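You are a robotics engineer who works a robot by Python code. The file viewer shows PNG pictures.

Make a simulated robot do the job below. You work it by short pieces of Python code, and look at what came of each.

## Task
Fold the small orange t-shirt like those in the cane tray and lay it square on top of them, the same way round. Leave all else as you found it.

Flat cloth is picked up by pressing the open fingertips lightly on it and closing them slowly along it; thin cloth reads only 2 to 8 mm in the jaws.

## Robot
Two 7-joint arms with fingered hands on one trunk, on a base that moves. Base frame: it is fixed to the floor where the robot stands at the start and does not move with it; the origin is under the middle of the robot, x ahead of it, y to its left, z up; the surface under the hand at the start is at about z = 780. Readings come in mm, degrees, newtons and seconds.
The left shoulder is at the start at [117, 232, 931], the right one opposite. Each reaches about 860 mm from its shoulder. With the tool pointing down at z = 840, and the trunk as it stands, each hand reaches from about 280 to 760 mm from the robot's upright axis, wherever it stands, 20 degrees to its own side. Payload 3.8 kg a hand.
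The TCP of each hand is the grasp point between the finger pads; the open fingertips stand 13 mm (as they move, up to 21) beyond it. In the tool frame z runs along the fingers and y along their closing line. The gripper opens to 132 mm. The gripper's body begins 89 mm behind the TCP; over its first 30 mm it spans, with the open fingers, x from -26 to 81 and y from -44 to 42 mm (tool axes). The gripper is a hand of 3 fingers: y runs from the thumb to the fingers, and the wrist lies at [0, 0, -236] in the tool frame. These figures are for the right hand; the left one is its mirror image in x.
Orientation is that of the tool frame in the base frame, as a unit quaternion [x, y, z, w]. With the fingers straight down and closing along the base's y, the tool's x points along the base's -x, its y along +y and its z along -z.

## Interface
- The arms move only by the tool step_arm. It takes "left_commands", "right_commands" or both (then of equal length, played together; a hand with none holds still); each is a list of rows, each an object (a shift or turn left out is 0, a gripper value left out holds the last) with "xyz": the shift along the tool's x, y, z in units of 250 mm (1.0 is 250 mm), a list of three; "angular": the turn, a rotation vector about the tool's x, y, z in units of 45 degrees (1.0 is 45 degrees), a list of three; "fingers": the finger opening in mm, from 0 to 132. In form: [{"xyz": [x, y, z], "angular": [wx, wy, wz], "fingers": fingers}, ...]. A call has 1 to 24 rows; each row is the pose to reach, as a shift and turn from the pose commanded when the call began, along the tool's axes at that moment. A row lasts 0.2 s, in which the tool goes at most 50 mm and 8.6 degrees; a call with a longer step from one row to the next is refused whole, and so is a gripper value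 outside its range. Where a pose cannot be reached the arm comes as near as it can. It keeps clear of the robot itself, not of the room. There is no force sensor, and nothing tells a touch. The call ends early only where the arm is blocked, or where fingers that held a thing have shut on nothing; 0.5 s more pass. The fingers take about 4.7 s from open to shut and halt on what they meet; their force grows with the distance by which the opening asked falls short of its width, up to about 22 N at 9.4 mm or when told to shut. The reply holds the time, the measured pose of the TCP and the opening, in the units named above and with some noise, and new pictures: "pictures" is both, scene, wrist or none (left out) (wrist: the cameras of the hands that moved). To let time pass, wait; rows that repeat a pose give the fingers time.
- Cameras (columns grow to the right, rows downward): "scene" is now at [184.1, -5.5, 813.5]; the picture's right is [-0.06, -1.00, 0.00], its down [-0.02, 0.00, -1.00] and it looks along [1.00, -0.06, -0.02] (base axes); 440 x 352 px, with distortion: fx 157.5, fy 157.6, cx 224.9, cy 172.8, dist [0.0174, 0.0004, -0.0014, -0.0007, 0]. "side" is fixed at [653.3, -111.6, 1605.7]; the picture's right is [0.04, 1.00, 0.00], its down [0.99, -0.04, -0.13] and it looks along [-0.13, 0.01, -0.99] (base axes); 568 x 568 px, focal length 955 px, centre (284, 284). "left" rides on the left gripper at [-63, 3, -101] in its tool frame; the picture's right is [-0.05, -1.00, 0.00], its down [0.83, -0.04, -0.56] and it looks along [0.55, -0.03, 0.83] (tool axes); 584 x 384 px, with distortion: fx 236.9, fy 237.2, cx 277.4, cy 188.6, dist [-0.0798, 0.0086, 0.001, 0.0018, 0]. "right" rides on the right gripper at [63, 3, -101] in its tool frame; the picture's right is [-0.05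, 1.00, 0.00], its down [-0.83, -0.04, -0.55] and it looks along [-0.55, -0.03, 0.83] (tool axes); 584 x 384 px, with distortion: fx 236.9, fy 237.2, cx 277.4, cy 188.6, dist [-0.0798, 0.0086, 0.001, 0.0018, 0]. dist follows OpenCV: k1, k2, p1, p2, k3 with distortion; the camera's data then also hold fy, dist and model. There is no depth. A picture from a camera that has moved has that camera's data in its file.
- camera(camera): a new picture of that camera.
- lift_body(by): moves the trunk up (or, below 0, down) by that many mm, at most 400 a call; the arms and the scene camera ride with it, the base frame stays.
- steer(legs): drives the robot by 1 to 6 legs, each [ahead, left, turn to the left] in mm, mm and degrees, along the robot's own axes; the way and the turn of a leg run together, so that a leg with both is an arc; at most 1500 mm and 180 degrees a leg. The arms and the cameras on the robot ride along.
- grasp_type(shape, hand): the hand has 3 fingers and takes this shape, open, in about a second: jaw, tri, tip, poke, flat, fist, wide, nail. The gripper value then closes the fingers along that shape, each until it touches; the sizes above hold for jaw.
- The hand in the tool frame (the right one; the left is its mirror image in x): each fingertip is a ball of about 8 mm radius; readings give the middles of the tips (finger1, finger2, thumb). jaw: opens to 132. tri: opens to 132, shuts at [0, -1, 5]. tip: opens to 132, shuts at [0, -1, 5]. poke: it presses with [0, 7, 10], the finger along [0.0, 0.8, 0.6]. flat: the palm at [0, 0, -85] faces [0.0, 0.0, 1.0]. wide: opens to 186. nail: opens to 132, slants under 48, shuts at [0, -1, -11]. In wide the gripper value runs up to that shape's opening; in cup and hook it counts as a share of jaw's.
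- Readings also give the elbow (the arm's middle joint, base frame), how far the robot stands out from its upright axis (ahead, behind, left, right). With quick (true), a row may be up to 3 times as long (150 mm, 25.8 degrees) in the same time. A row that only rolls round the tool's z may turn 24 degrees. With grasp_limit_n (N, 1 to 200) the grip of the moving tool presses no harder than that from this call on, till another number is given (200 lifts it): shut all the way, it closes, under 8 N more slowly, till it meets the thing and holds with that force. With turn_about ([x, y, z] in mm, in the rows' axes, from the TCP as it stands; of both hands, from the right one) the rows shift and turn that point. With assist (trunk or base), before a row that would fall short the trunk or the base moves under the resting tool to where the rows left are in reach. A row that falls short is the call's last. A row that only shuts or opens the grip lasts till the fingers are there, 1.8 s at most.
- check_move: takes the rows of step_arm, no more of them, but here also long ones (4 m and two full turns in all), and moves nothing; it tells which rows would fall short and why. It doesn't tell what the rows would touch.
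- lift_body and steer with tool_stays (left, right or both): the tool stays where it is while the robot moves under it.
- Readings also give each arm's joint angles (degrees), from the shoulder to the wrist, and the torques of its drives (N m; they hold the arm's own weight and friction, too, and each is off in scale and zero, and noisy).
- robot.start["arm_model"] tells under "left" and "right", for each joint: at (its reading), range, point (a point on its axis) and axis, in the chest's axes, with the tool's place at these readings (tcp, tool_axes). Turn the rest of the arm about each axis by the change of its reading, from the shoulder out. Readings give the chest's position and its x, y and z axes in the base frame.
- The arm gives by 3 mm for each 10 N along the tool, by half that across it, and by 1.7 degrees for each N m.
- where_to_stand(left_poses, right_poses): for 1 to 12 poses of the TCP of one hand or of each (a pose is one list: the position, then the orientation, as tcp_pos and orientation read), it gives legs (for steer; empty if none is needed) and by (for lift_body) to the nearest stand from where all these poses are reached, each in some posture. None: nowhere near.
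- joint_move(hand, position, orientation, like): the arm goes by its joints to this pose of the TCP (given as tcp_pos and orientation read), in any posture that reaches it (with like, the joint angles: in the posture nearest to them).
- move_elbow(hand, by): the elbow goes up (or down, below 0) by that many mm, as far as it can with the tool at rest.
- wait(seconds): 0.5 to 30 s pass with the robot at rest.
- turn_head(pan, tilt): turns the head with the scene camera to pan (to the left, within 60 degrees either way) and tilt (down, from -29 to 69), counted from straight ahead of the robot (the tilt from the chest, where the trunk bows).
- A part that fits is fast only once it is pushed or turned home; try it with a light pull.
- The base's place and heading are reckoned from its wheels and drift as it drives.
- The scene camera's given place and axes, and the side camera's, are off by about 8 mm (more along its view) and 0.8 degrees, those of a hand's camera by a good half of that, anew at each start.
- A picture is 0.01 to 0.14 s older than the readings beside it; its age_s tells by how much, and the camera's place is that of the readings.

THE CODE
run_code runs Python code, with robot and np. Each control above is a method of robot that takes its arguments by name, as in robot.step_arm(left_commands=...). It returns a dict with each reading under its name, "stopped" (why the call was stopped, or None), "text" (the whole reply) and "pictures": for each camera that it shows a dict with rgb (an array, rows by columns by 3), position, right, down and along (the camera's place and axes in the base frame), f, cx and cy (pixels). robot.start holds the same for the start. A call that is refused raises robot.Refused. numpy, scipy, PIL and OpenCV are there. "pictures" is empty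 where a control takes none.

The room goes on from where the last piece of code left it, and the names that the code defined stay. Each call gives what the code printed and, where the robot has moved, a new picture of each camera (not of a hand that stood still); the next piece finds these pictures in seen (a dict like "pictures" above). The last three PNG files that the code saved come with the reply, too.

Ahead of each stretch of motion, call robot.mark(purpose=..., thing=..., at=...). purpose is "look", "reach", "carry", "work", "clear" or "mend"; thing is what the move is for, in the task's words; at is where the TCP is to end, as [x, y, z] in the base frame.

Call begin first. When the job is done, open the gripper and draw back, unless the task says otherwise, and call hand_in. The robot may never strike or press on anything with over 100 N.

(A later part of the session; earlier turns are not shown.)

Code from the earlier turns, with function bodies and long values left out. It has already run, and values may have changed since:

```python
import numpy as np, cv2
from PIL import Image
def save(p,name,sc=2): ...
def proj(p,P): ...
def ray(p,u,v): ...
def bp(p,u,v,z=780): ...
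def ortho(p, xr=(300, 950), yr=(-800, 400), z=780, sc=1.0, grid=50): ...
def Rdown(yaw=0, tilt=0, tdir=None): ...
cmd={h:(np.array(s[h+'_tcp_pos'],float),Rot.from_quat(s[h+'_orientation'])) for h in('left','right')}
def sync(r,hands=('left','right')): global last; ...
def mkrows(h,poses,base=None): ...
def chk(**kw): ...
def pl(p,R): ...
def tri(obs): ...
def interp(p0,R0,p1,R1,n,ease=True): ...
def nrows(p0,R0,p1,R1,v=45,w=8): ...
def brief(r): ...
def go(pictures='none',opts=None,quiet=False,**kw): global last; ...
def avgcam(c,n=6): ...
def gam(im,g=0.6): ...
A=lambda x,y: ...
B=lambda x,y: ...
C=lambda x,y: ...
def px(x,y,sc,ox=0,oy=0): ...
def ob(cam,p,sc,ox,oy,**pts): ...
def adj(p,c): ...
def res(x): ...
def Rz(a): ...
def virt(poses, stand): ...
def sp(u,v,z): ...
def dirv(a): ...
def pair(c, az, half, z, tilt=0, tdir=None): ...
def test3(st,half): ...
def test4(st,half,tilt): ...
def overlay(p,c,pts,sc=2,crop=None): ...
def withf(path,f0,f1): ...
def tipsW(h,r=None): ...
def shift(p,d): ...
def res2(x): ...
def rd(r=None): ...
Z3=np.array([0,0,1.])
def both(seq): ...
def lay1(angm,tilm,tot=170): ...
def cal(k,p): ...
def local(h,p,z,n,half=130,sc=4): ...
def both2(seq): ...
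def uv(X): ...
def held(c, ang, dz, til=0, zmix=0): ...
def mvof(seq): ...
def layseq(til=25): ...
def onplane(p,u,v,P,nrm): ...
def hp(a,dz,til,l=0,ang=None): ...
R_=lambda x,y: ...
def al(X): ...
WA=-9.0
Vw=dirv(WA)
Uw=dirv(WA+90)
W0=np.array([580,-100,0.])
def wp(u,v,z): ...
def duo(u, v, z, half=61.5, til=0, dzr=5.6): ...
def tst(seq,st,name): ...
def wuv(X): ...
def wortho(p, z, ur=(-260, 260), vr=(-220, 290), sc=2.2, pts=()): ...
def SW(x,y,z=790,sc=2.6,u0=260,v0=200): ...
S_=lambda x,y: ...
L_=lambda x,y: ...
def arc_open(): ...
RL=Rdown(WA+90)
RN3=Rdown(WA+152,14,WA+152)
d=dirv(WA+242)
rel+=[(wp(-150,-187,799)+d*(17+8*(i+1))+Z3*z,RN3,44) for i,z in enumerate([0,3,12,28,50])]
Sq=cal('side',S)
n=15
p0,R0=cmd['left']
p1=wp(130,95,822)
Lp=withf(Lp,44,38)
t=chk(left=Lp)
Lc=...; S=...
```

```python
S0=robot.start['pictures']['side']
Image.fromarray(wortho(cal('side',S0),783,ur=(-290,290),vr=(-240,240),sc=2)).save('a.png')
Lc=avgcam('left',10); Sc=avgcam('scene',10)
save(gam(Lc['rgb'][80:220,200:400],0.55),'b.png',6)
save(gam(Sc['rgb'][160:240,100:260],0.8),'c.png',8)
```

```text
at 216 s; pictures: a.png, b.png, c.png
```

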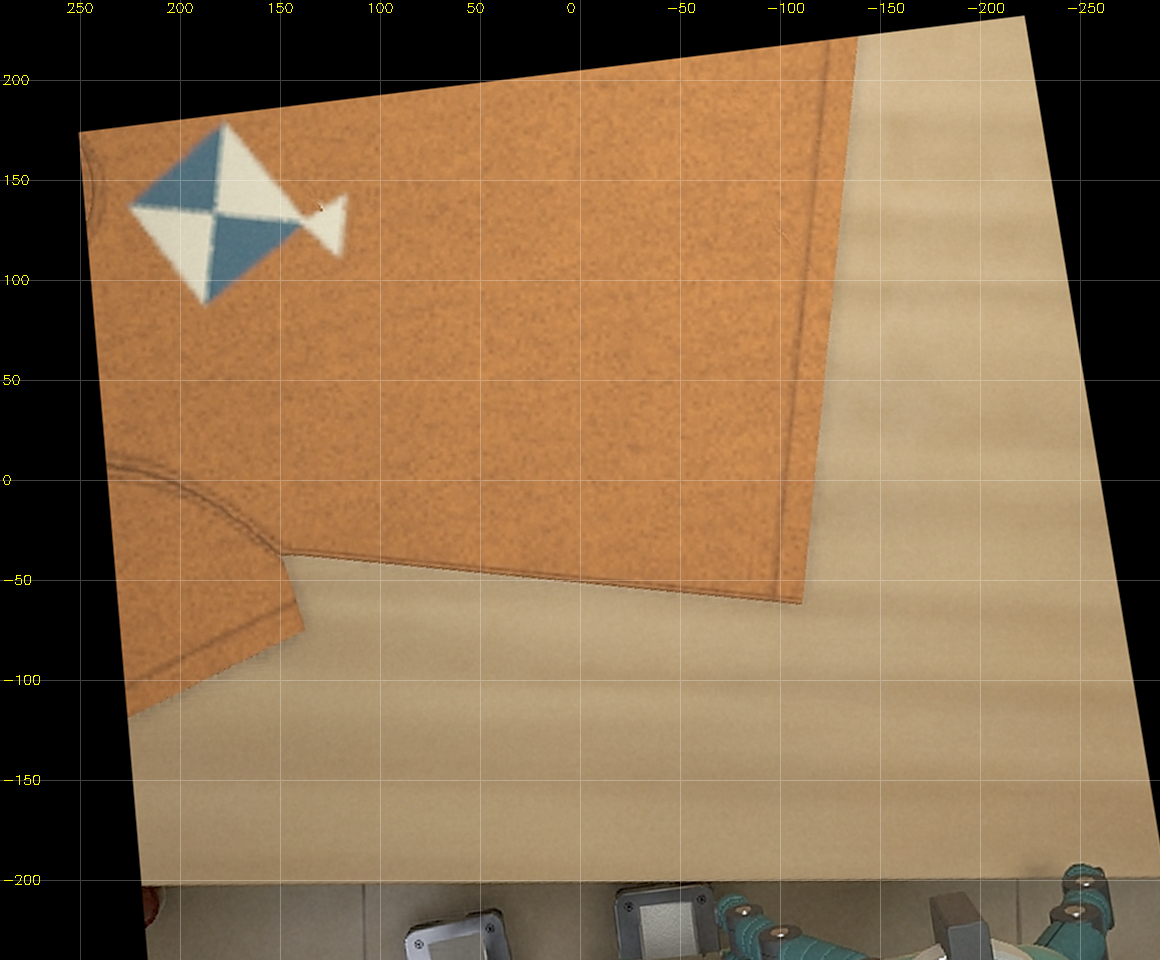

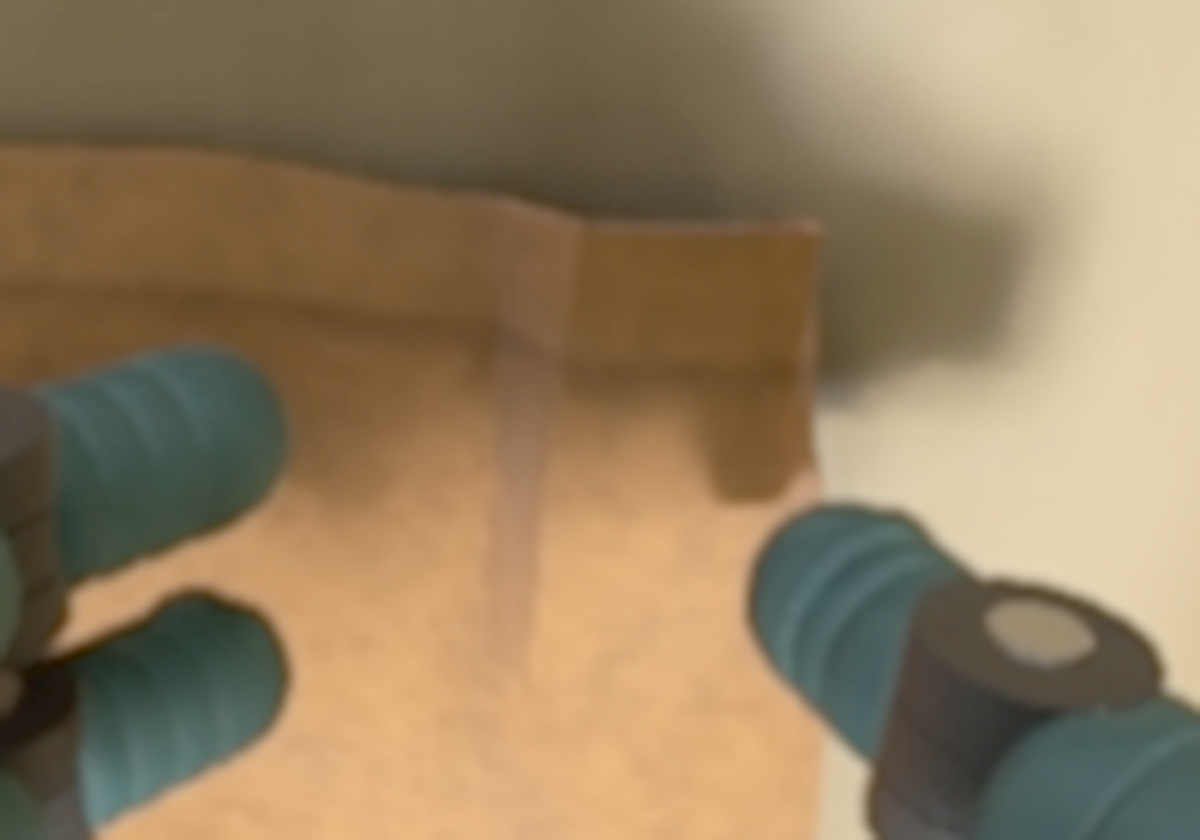

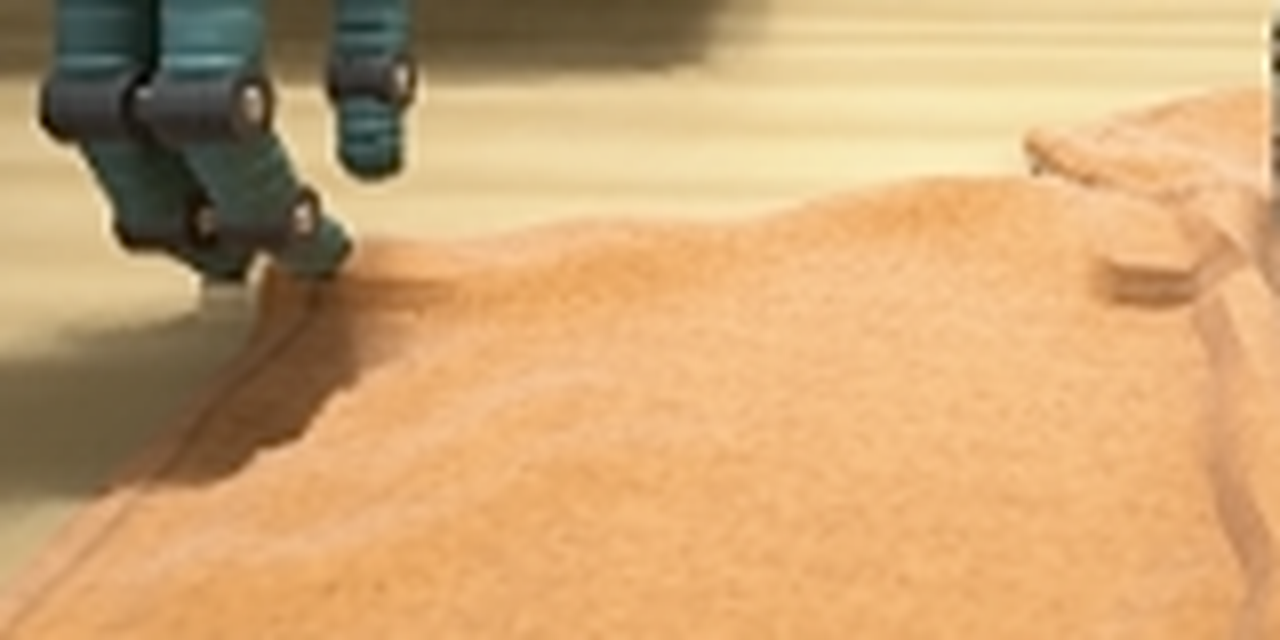

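```python
robot.mark(purpose='look',thing='orange t-shirt far hem corner',at=[float(x) for x in wp(185,85,825)])
RLk=Rdown(WA+90,40,WA-90)
n=7
Lp=withf(interp(cmd['left'][0],RL,wp(185,85,825),RLk,n),38,80)
t=chk(left=Lp); print(t)
if 'every row' in t:
    r=go(left=Lp,quiet=False)
    Lc=avgcam('left',10); print(wuv(Lc['position']))
    save(gam(Lc['rgb'],0.7),'a.png',2)
    save(gam(Lc['rgb'][90:260,140:440],0.6),'b.png',5)
```

```text
every row is in reach
left fingertips at the last pose, as now bent (base frame): [[667.0, 79.0, 814.0], [664.0, 61.0, 829.0], [720.0, 62.0, 822.0]]
t 217.5 stopped None
left [692.9, 69.5, 825.8] cmd [692.9  69.4 825. ] gap 78.7 q [85.8, 81.3, -82.4, 91.5, -43.3, 53.6, 6.6] elb [485.0, 367.0, 1124.0]
right [671.6, -276.0, 797.3] cmd [ 671.5 -276.5  794. ] gap 36.7 q [110.6, 46.4, -98.6, 87.3, 97.1, -66.7, 62.4] elb [482.0, -479.2, 1147.1]
chest [182.9, -96.7, 1115.5] base [154.6, -90.1, -8.7]
["left joints allow a turn about the tool's z of: [190.0, -200.0]"]
[297.  83. 862.]
at 217 s; pictures: scene, left, side, a.png, b.png
```

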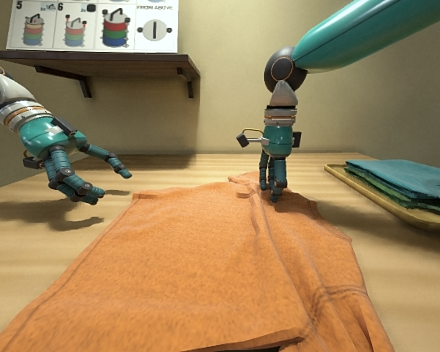

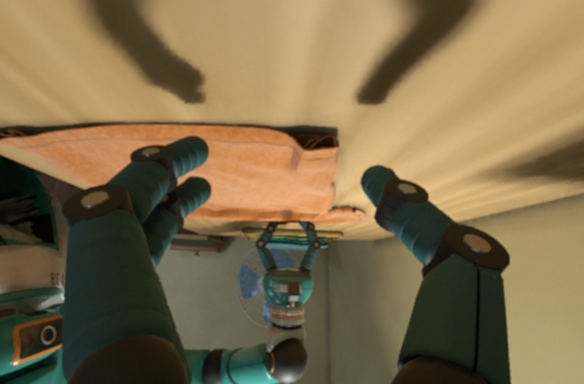

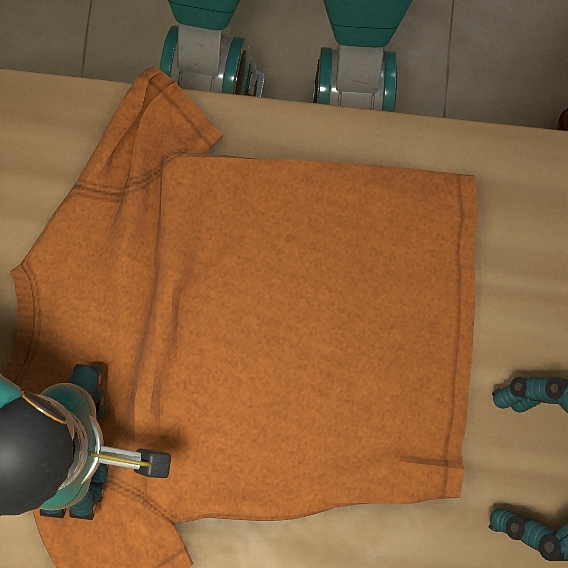

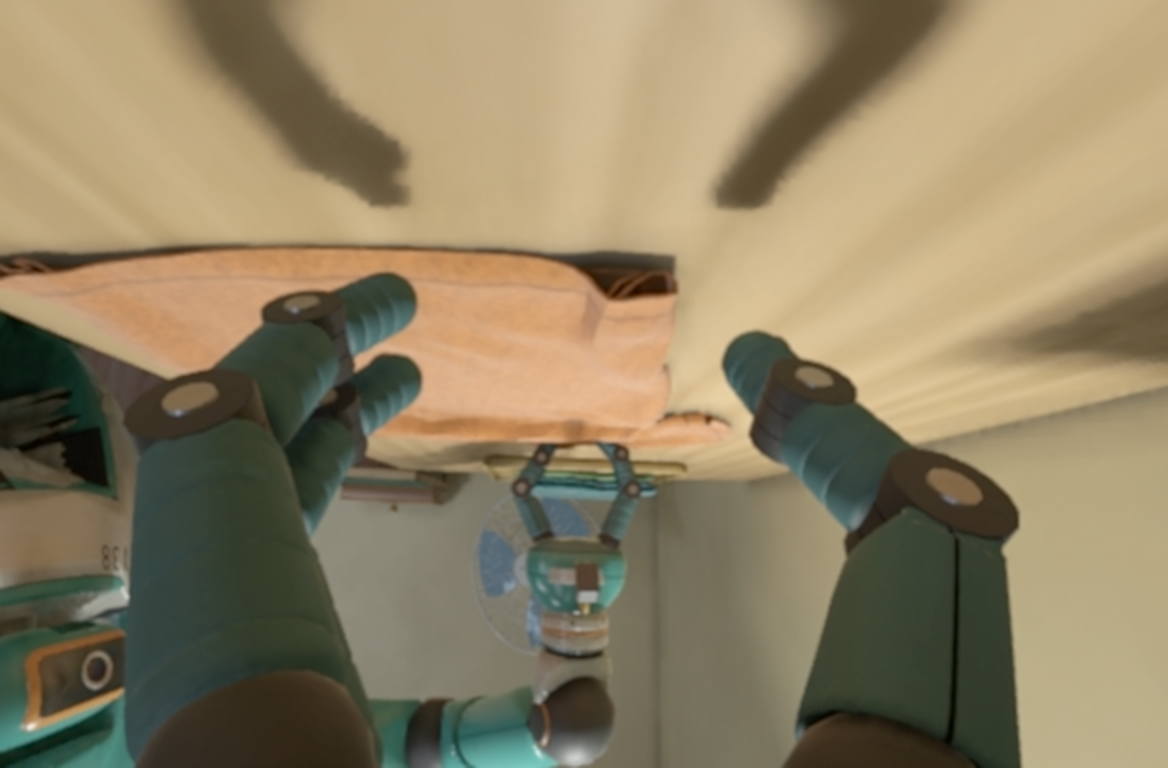

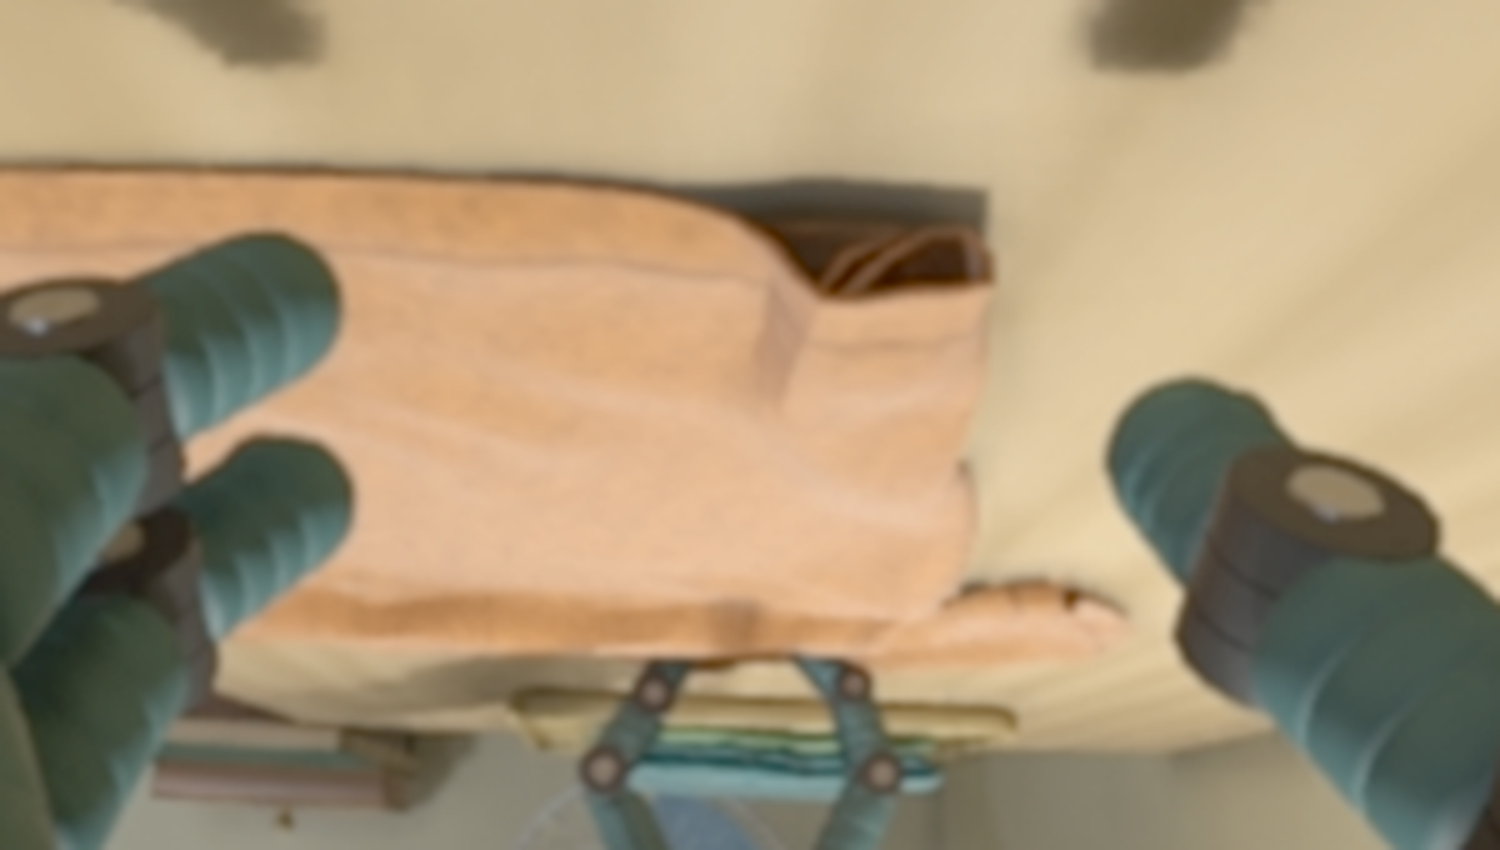

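```python
Lc=avgcam('left',24); Lq=cal('left',Lc)
im=gam(Lc['rgb'],0.55)[::-1,::-1]
H,W=im.shape[:2]
save(np.ascontiguousarray(im[H-160:H-110,W-90:W]),'a.png',14)
save(np.ascontiguousarray(im[H-175:H-115,W-360:W-260]),'b.png',13)
for uv in [(0,137),(12,131),(25,133),(337,147),(304,149),(290,134),(337,137)]:
    # intersect with the hem plane u=150
    d=ray(Lq,*uv); o=np.array(Lq['position']); s=(150-(o-W0)@Uw)/(d@Uw); print(uv,wuv(o+s*d))
```

```text
(0, 137) [ 150. -133.  787.]
(12, 131) [ 150. -124.  782.]
(25, 133) [ 150. -112.  784.]
(337, 147) [150. 123. 788.]
(304, 149) [150. 100. 790.]
(290, 134) [150.  90. 779.]
(337, 137) [150. 124. 780.]
at 217 s; pictures: a.png, b.png
```

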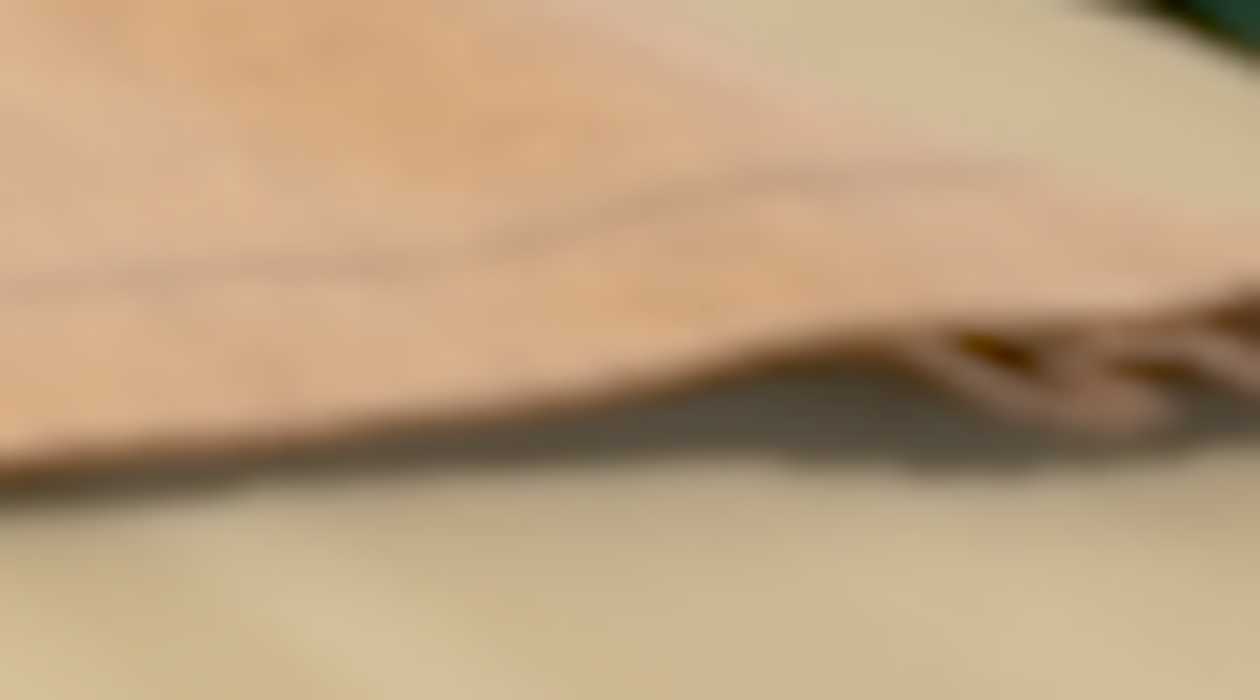

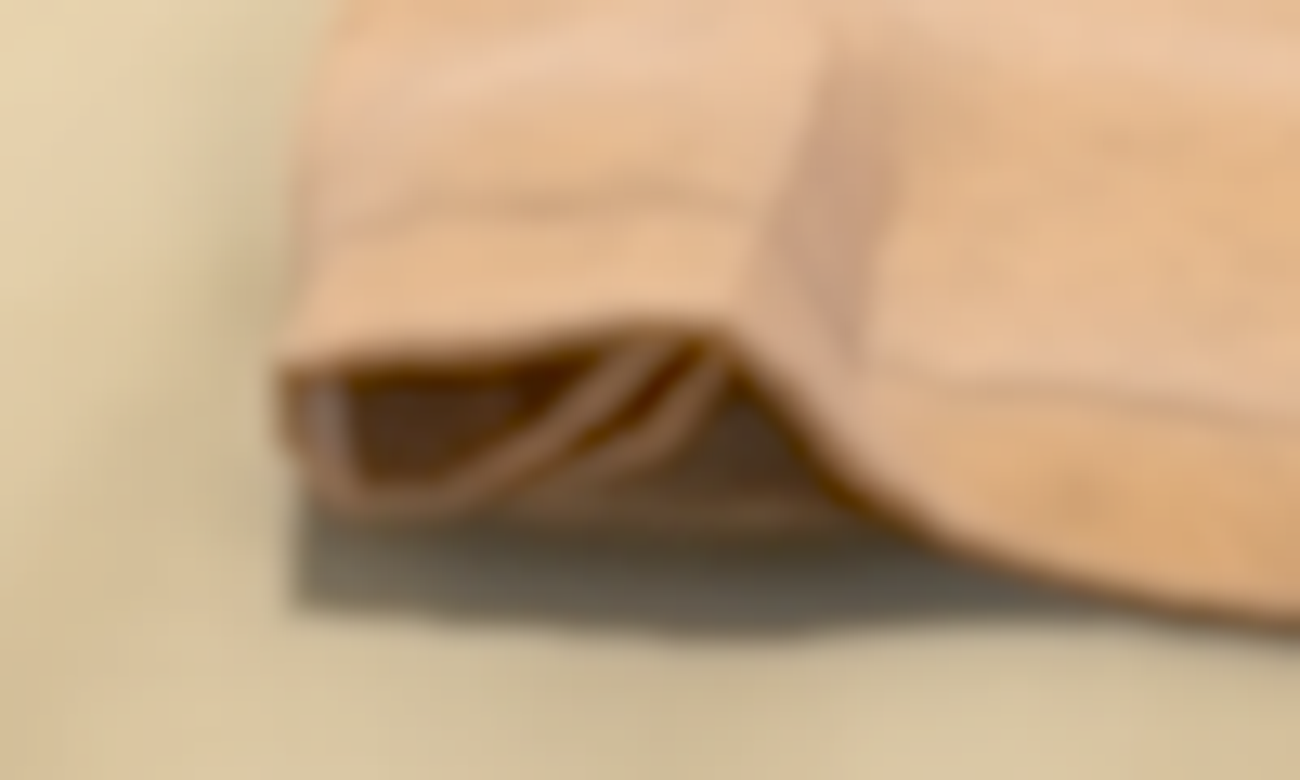

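```python
robot.mark(purpose='mend',thing='orange t-shirt far hem corner',at=[float(x) for x in wp(128,98,790)])
n=8
g0,g1=22,112
vf=33.0
c=lambda g: vf+(g+17)/2
Lp=withf(interp(cmd['left'][0],RLk,wp(128,c(g0),812),RL,n),74,g0)
Lp+=[(wp(128,c(g0),800),RL,g0),(wp(128,c(g0),792),RL,g0),(wp(128,c(g0),790),RL,g0),(wp(128,c(g0),790),RL,g0)]
r=go(left=Lp,quiet=True); rd()
gs=np.linspace(g0,g1,17)[1:]
Lp=[(wp(128,c(g),790),RL,g) for g in gs]+[(wp(128,c(g1),790),RL,g1)]
r=go(left=Lp,quiet=True); rd()
Lc=avgcam('left',4); save(gam(Lc['rgb'],0.7),'a.png',2)
Image.fromarray(wortho(cal('left',Lc),783,ur=(-20,200),vr=(0,220),sc=4,pts=tipsW('left'))).save('b.png')
```

```text
left dz 2.1 z 792.1 gap 22.1 tips [[-11.9, 18.2, 4.0], [11.9, 19.3, 5.1], [-0.1, -19.7, 3.9]] tq [9.87, 3.33, 6.13, 0.49, -0.1, -0.09, -0.15]
right dz 3.3 z 797.3 gap 36.7 tips [[12.7, 24.1, 4.8], [-12.5, 26.0, 5.2], [0.4, -27.8, 4.3]] tq [14.07, 3.78, 3.83, -0.64, 0.1, -0.11, -0.01]
left dz 2.5 z 792.5 gap 111.7 tips [[-11.6, 61.1, 6.0], [11.4, 60.3, 6.0], [-0.9, -56.5, 5.7]] tq [10.84, 3.11, 6.19, -1.03, -0.31, -0.23, 0.01]
right dz 3.4 z 797.4 gap 36.4 tips [[12.7, 24.1, 4.8], [-12.5, 26.0, 5.2], [0.0, -26.5, 4.6]] tq [13.85, 3.23, 3.95, -0.97, 0.11, -0.18, -0.03]
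at 224 s; pictures: scene, left, side, a.png, b.png
```

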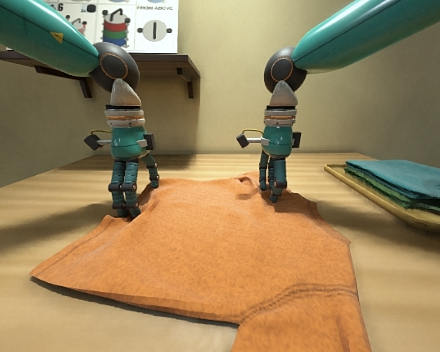

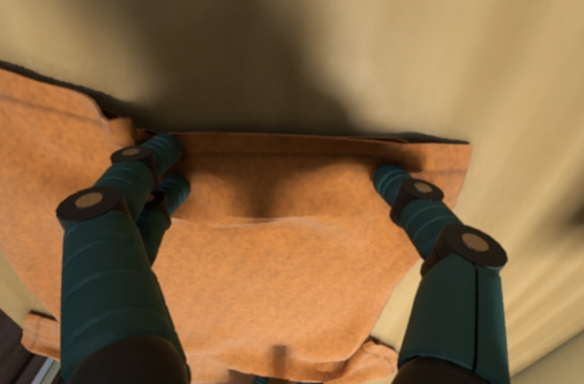

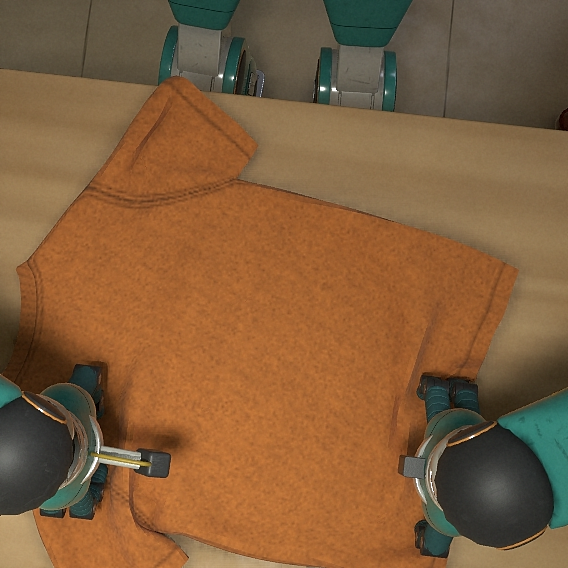

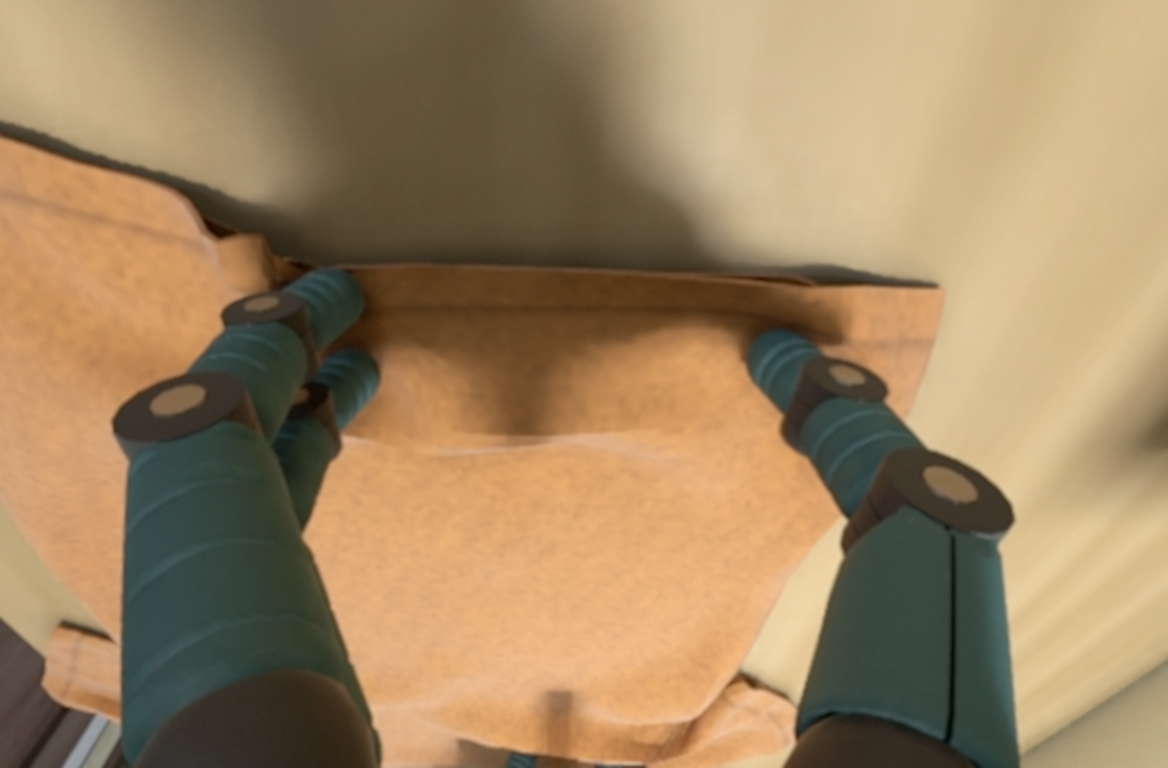

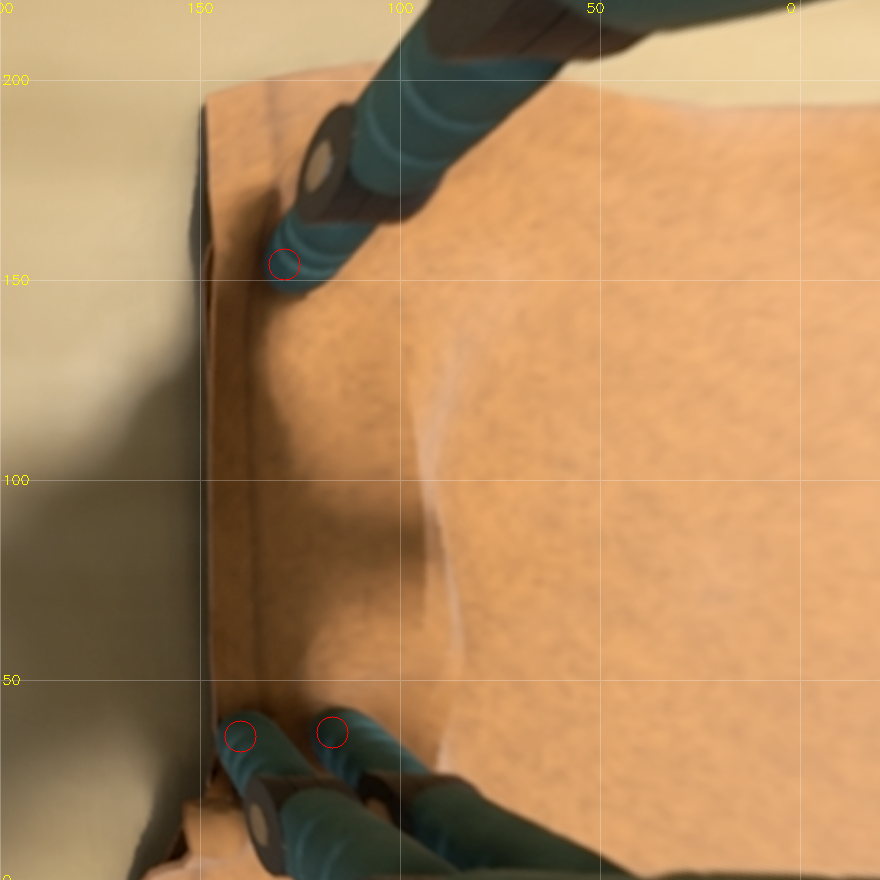

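```python
RLt=Rdown(WA+90,1.6,WA)
p=cmd['left'][0]
Lp=[(p,RLt,112),(p,RLt,112)]+[(wp(128,c(g),790),RLt,g) for g in (117,122,127,132,132)]
r=go(left=Lp,quiet=True); rd()
Lc=avgcam('left',4); save(gam(Lc['rgb'],0.7),'a.png',2)
Image.fromarray(wortho(cal('left',Lc),783,ur=(-20,200),vr=(0,240),sc=4,pts=tipsW('left'))).save('b.png')
```

```text
left dz 2.4 z 792.4 gap 130.5 tips [[-11.9, 78.9, 4.0], [11.8, 74.8, 5.3], [0.4, -73.2, 4.0]] tq [11.52, 4.46, 6.52, -0.93, -0.67, -0.5, 0.07]
right dz 3.3 z 797.3 gap 36.4 tips [[12.7, 24.1, 4.8], [-12.5, 26.0, 5.2], [0.0, -26.5, 4.6]] tq [14.22, 3.88, 3.79, -0.56, 0.11, -0.11, 0.0]
at 227 s; pictures: scene, left, side, a.png, b.png
```

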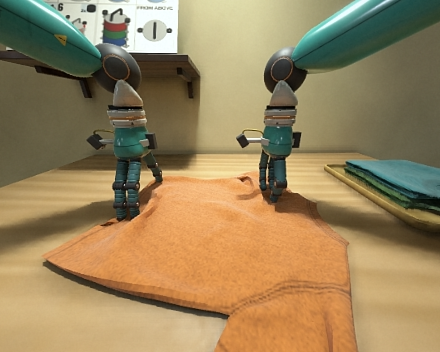

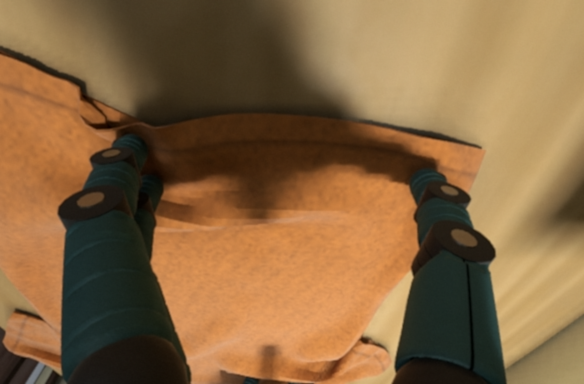

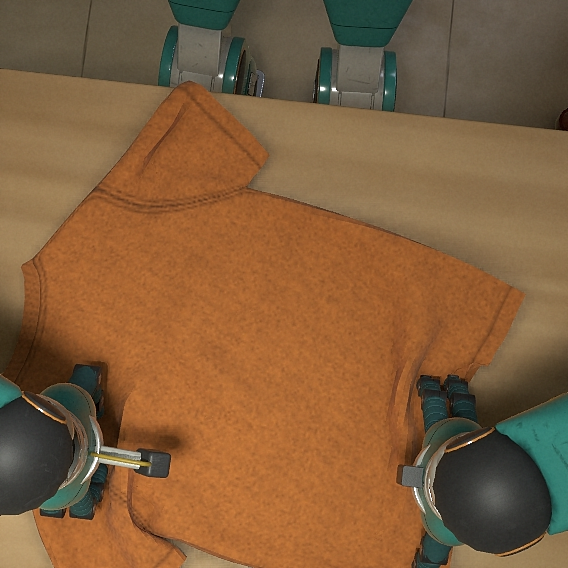

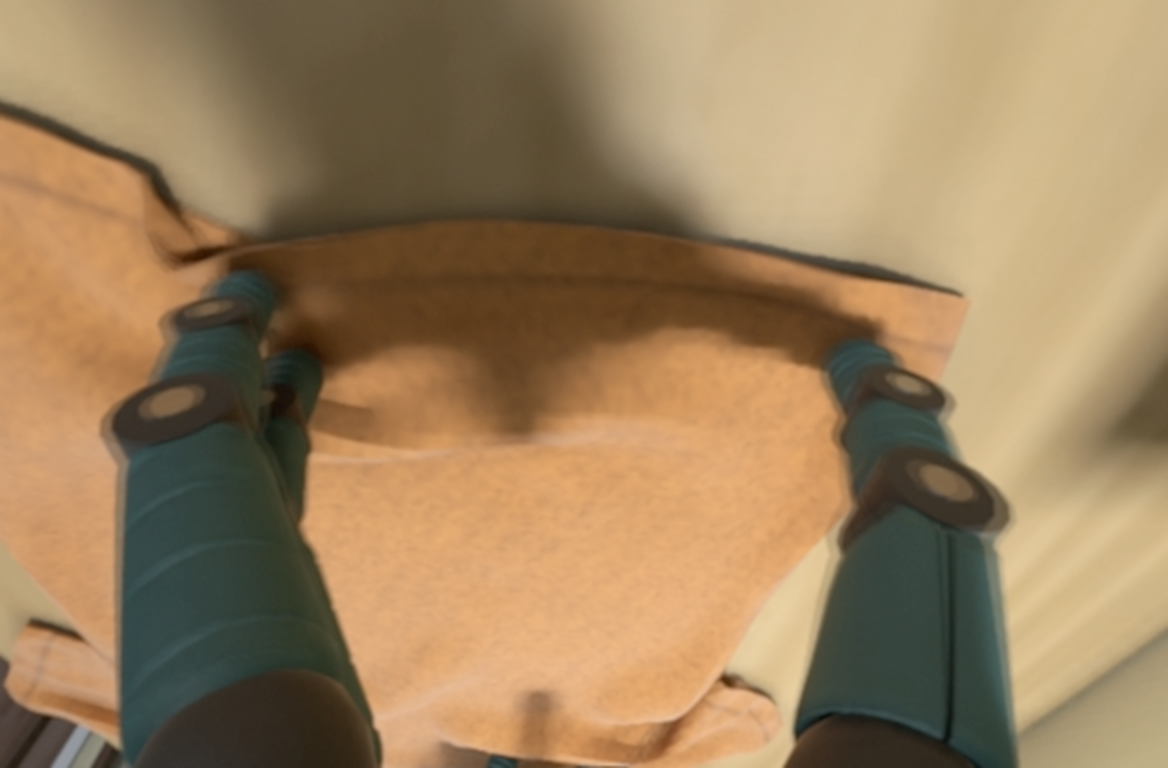

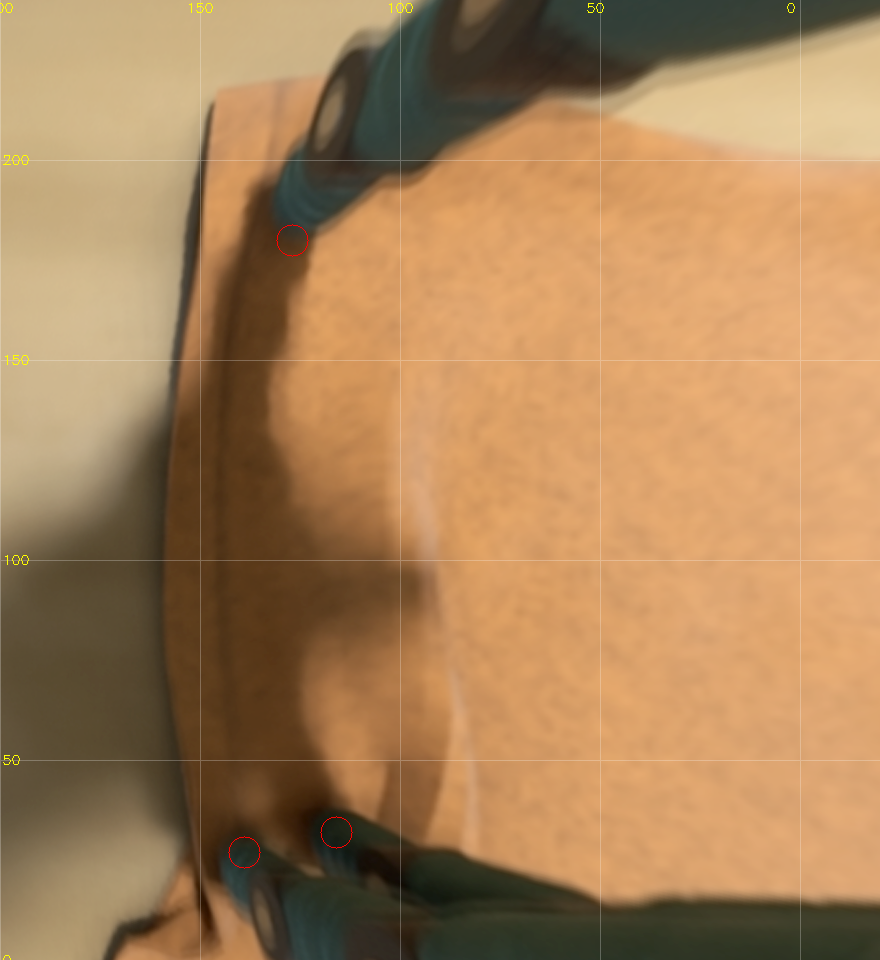

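```python
p=cmd['left'][0]
Lp=[(wp(128,112,790.5),RLt,124),(wp(128,116,791.5),RL,116),(wp(129,119,793.5),RL,110),(wp(130,121,797),RL,106)]
RLk2=Rdown(WA+90,18,WA-90)
Lp+=withf(interp(wp(130,121,797),RL,wp(150,160,835),RLk2,7),104,70)
r=go(left=Lp,quiet=True); rd()
Lc=avgcam('left',8); save(gam(Lc['rgb'],0.7),'a.png',2)
S=avgcam('side',4)
Image.fromarray(wortho(cal('side',S),783,ur=(-290,240),vr=(-240,240),sc=2.2)).save('c.png')
Image.fromarray(wortho(cal('left',Lc),783,ur=(-100,220),vr=(-90,260),sc=3,pts=tipsW('left'))).save('b.png')
```

```text
left dz 1.0 z 836.0 gap 70.3 tips [[-11.9, 42.0, 4.9], [11.6, 43.5, 6.7], [0.2, -44.8, 3.1]] tq [11.58, 4.44, 7.74, -0.16, 0.01, -0.3, 0.06]
right dz 3.4 z 797.4 gap 36.4 tips [[12.7, 24.1, 4.8], [-12.5, 26.0, 5.2], [0.0, -26.5, 4.6]] tq [14.07, 3.38, 3.92, -0.97, 0.04, -0.12, -0.01]
at 230 s; pictures: scene, left, side, a.png, c.png, b.png
```

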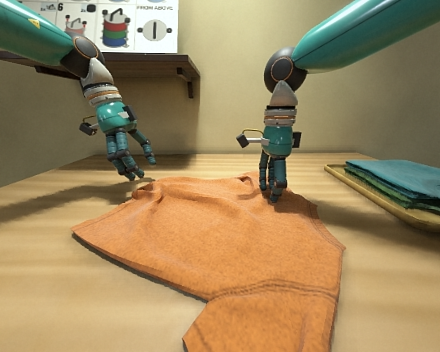

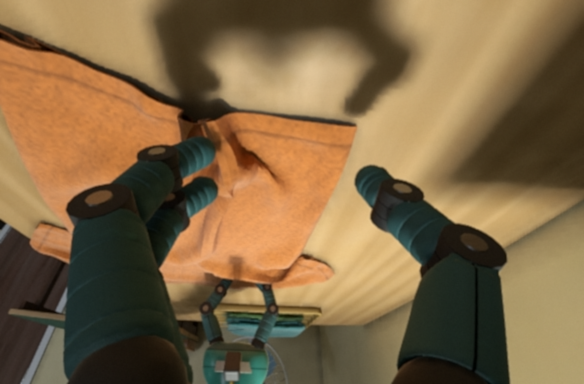

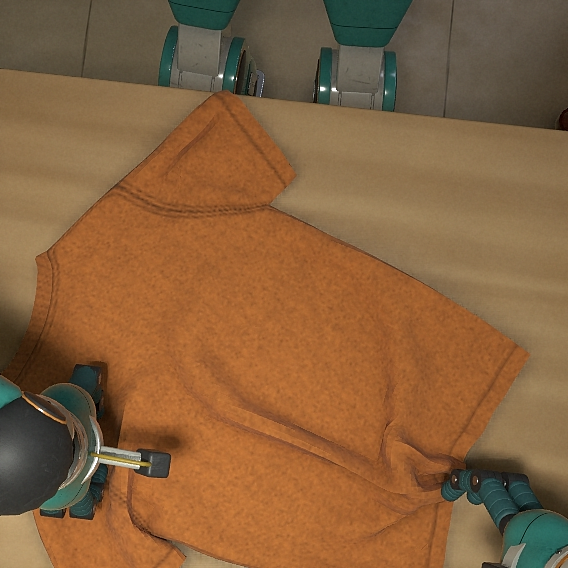

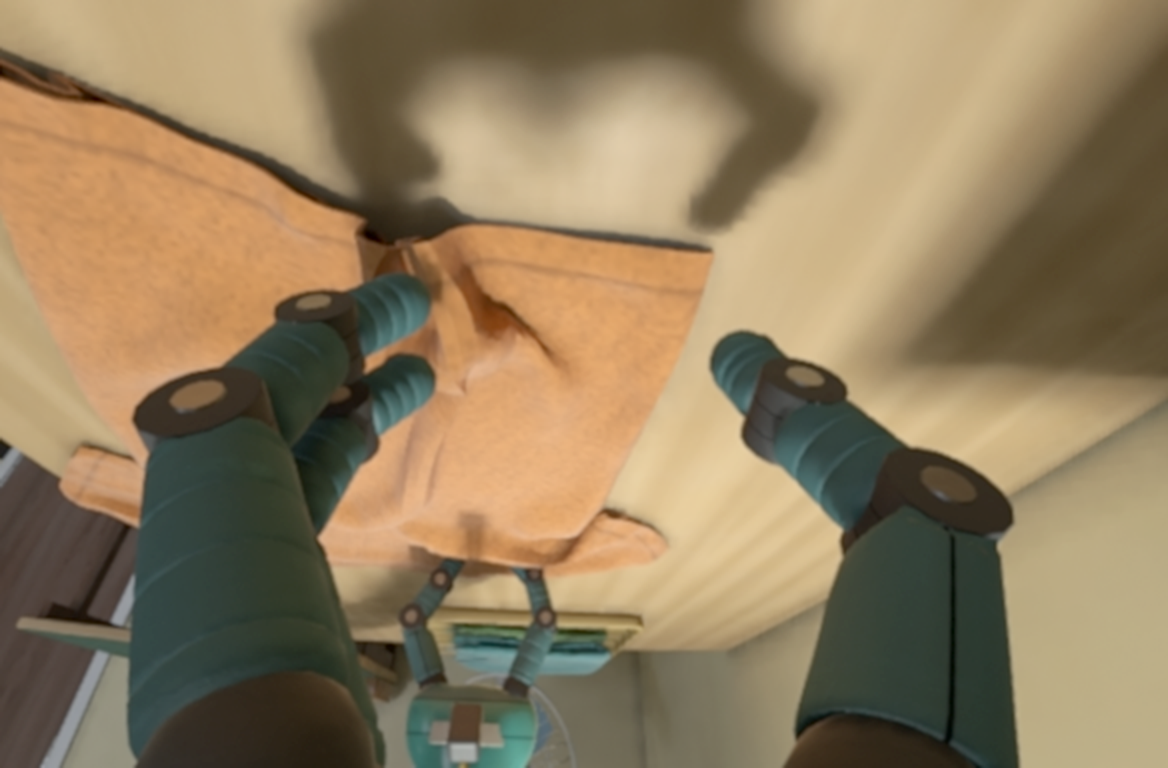

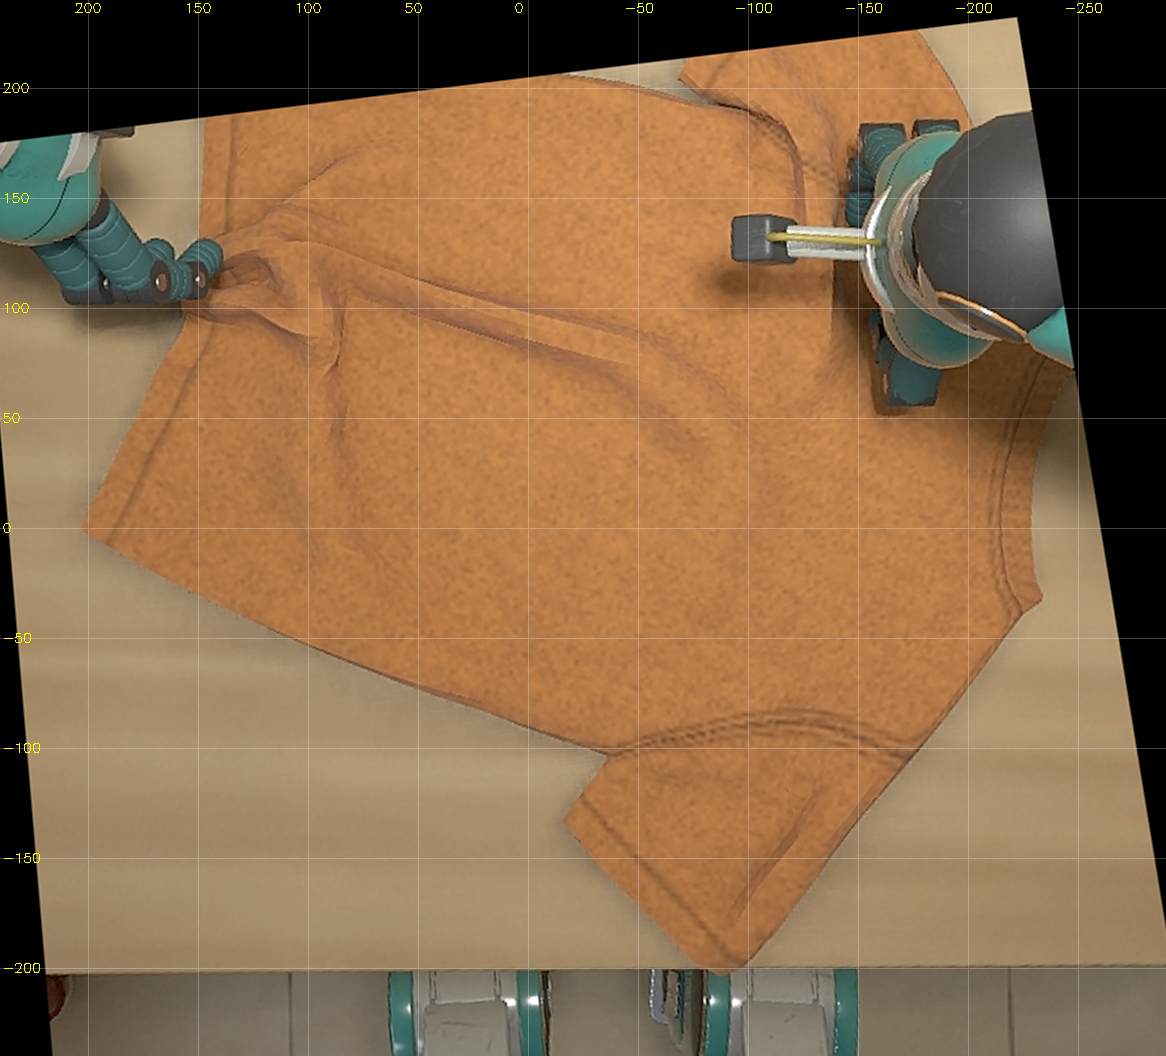

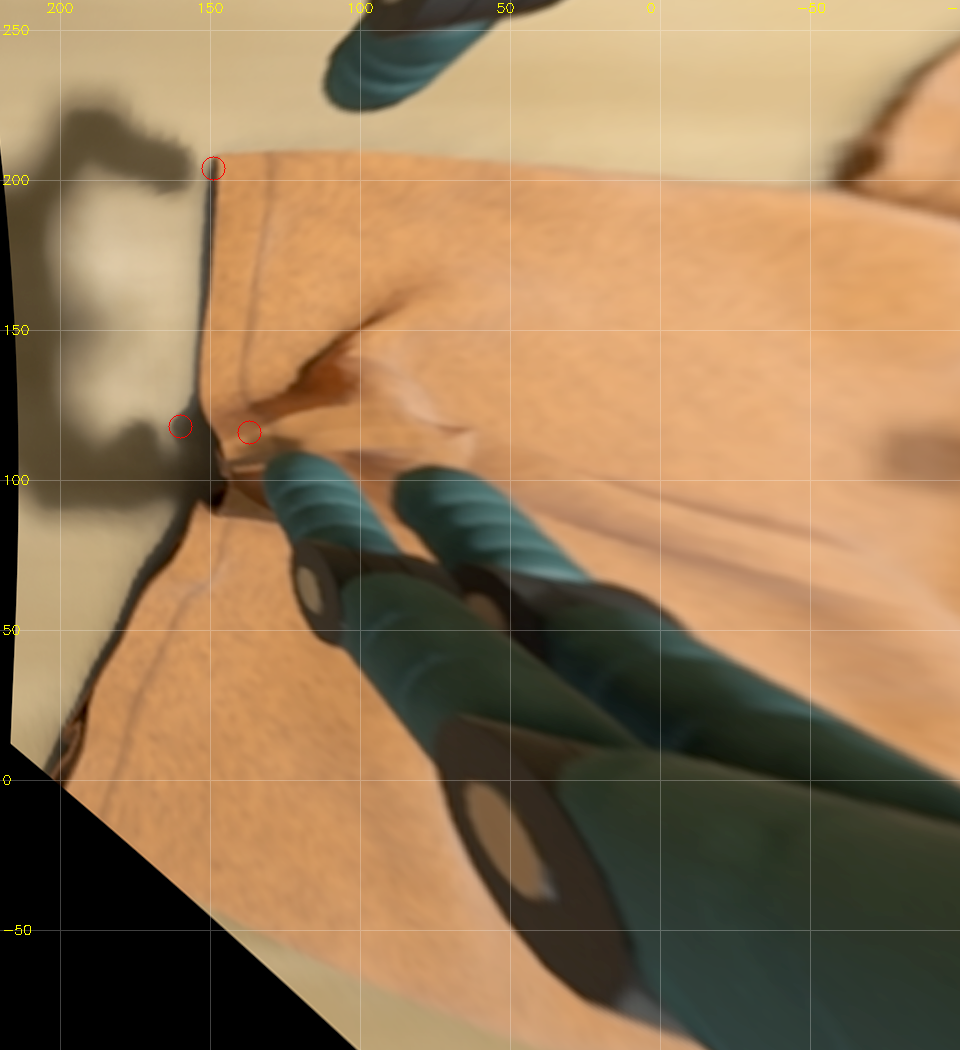

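```python
Sc=avgcam('scene',16); Lc=avgcam('left',16)
save(gam(Sc['rgb'][150:240,90:210],0.8),'a.png',10)
im=np.ascontiguousarray(gam(Lc['rgb'][90:230,150:380],0.6)[::-1,::-1])
save(im,'b.png',6)
im=np.ascontiguousarray(gam(Lc['rgb'][10:90,0:110],0.6)[::-1,::-1])
save(im,'c.png',10)
print([wuv(t) for t in tipsW('left')])
```

```text
[array([160., 118., 828.]), array([137., 116., 833.]), array([149., 204., 833.])]
at 230 s; pictures: a.png, b.png, c.png
```

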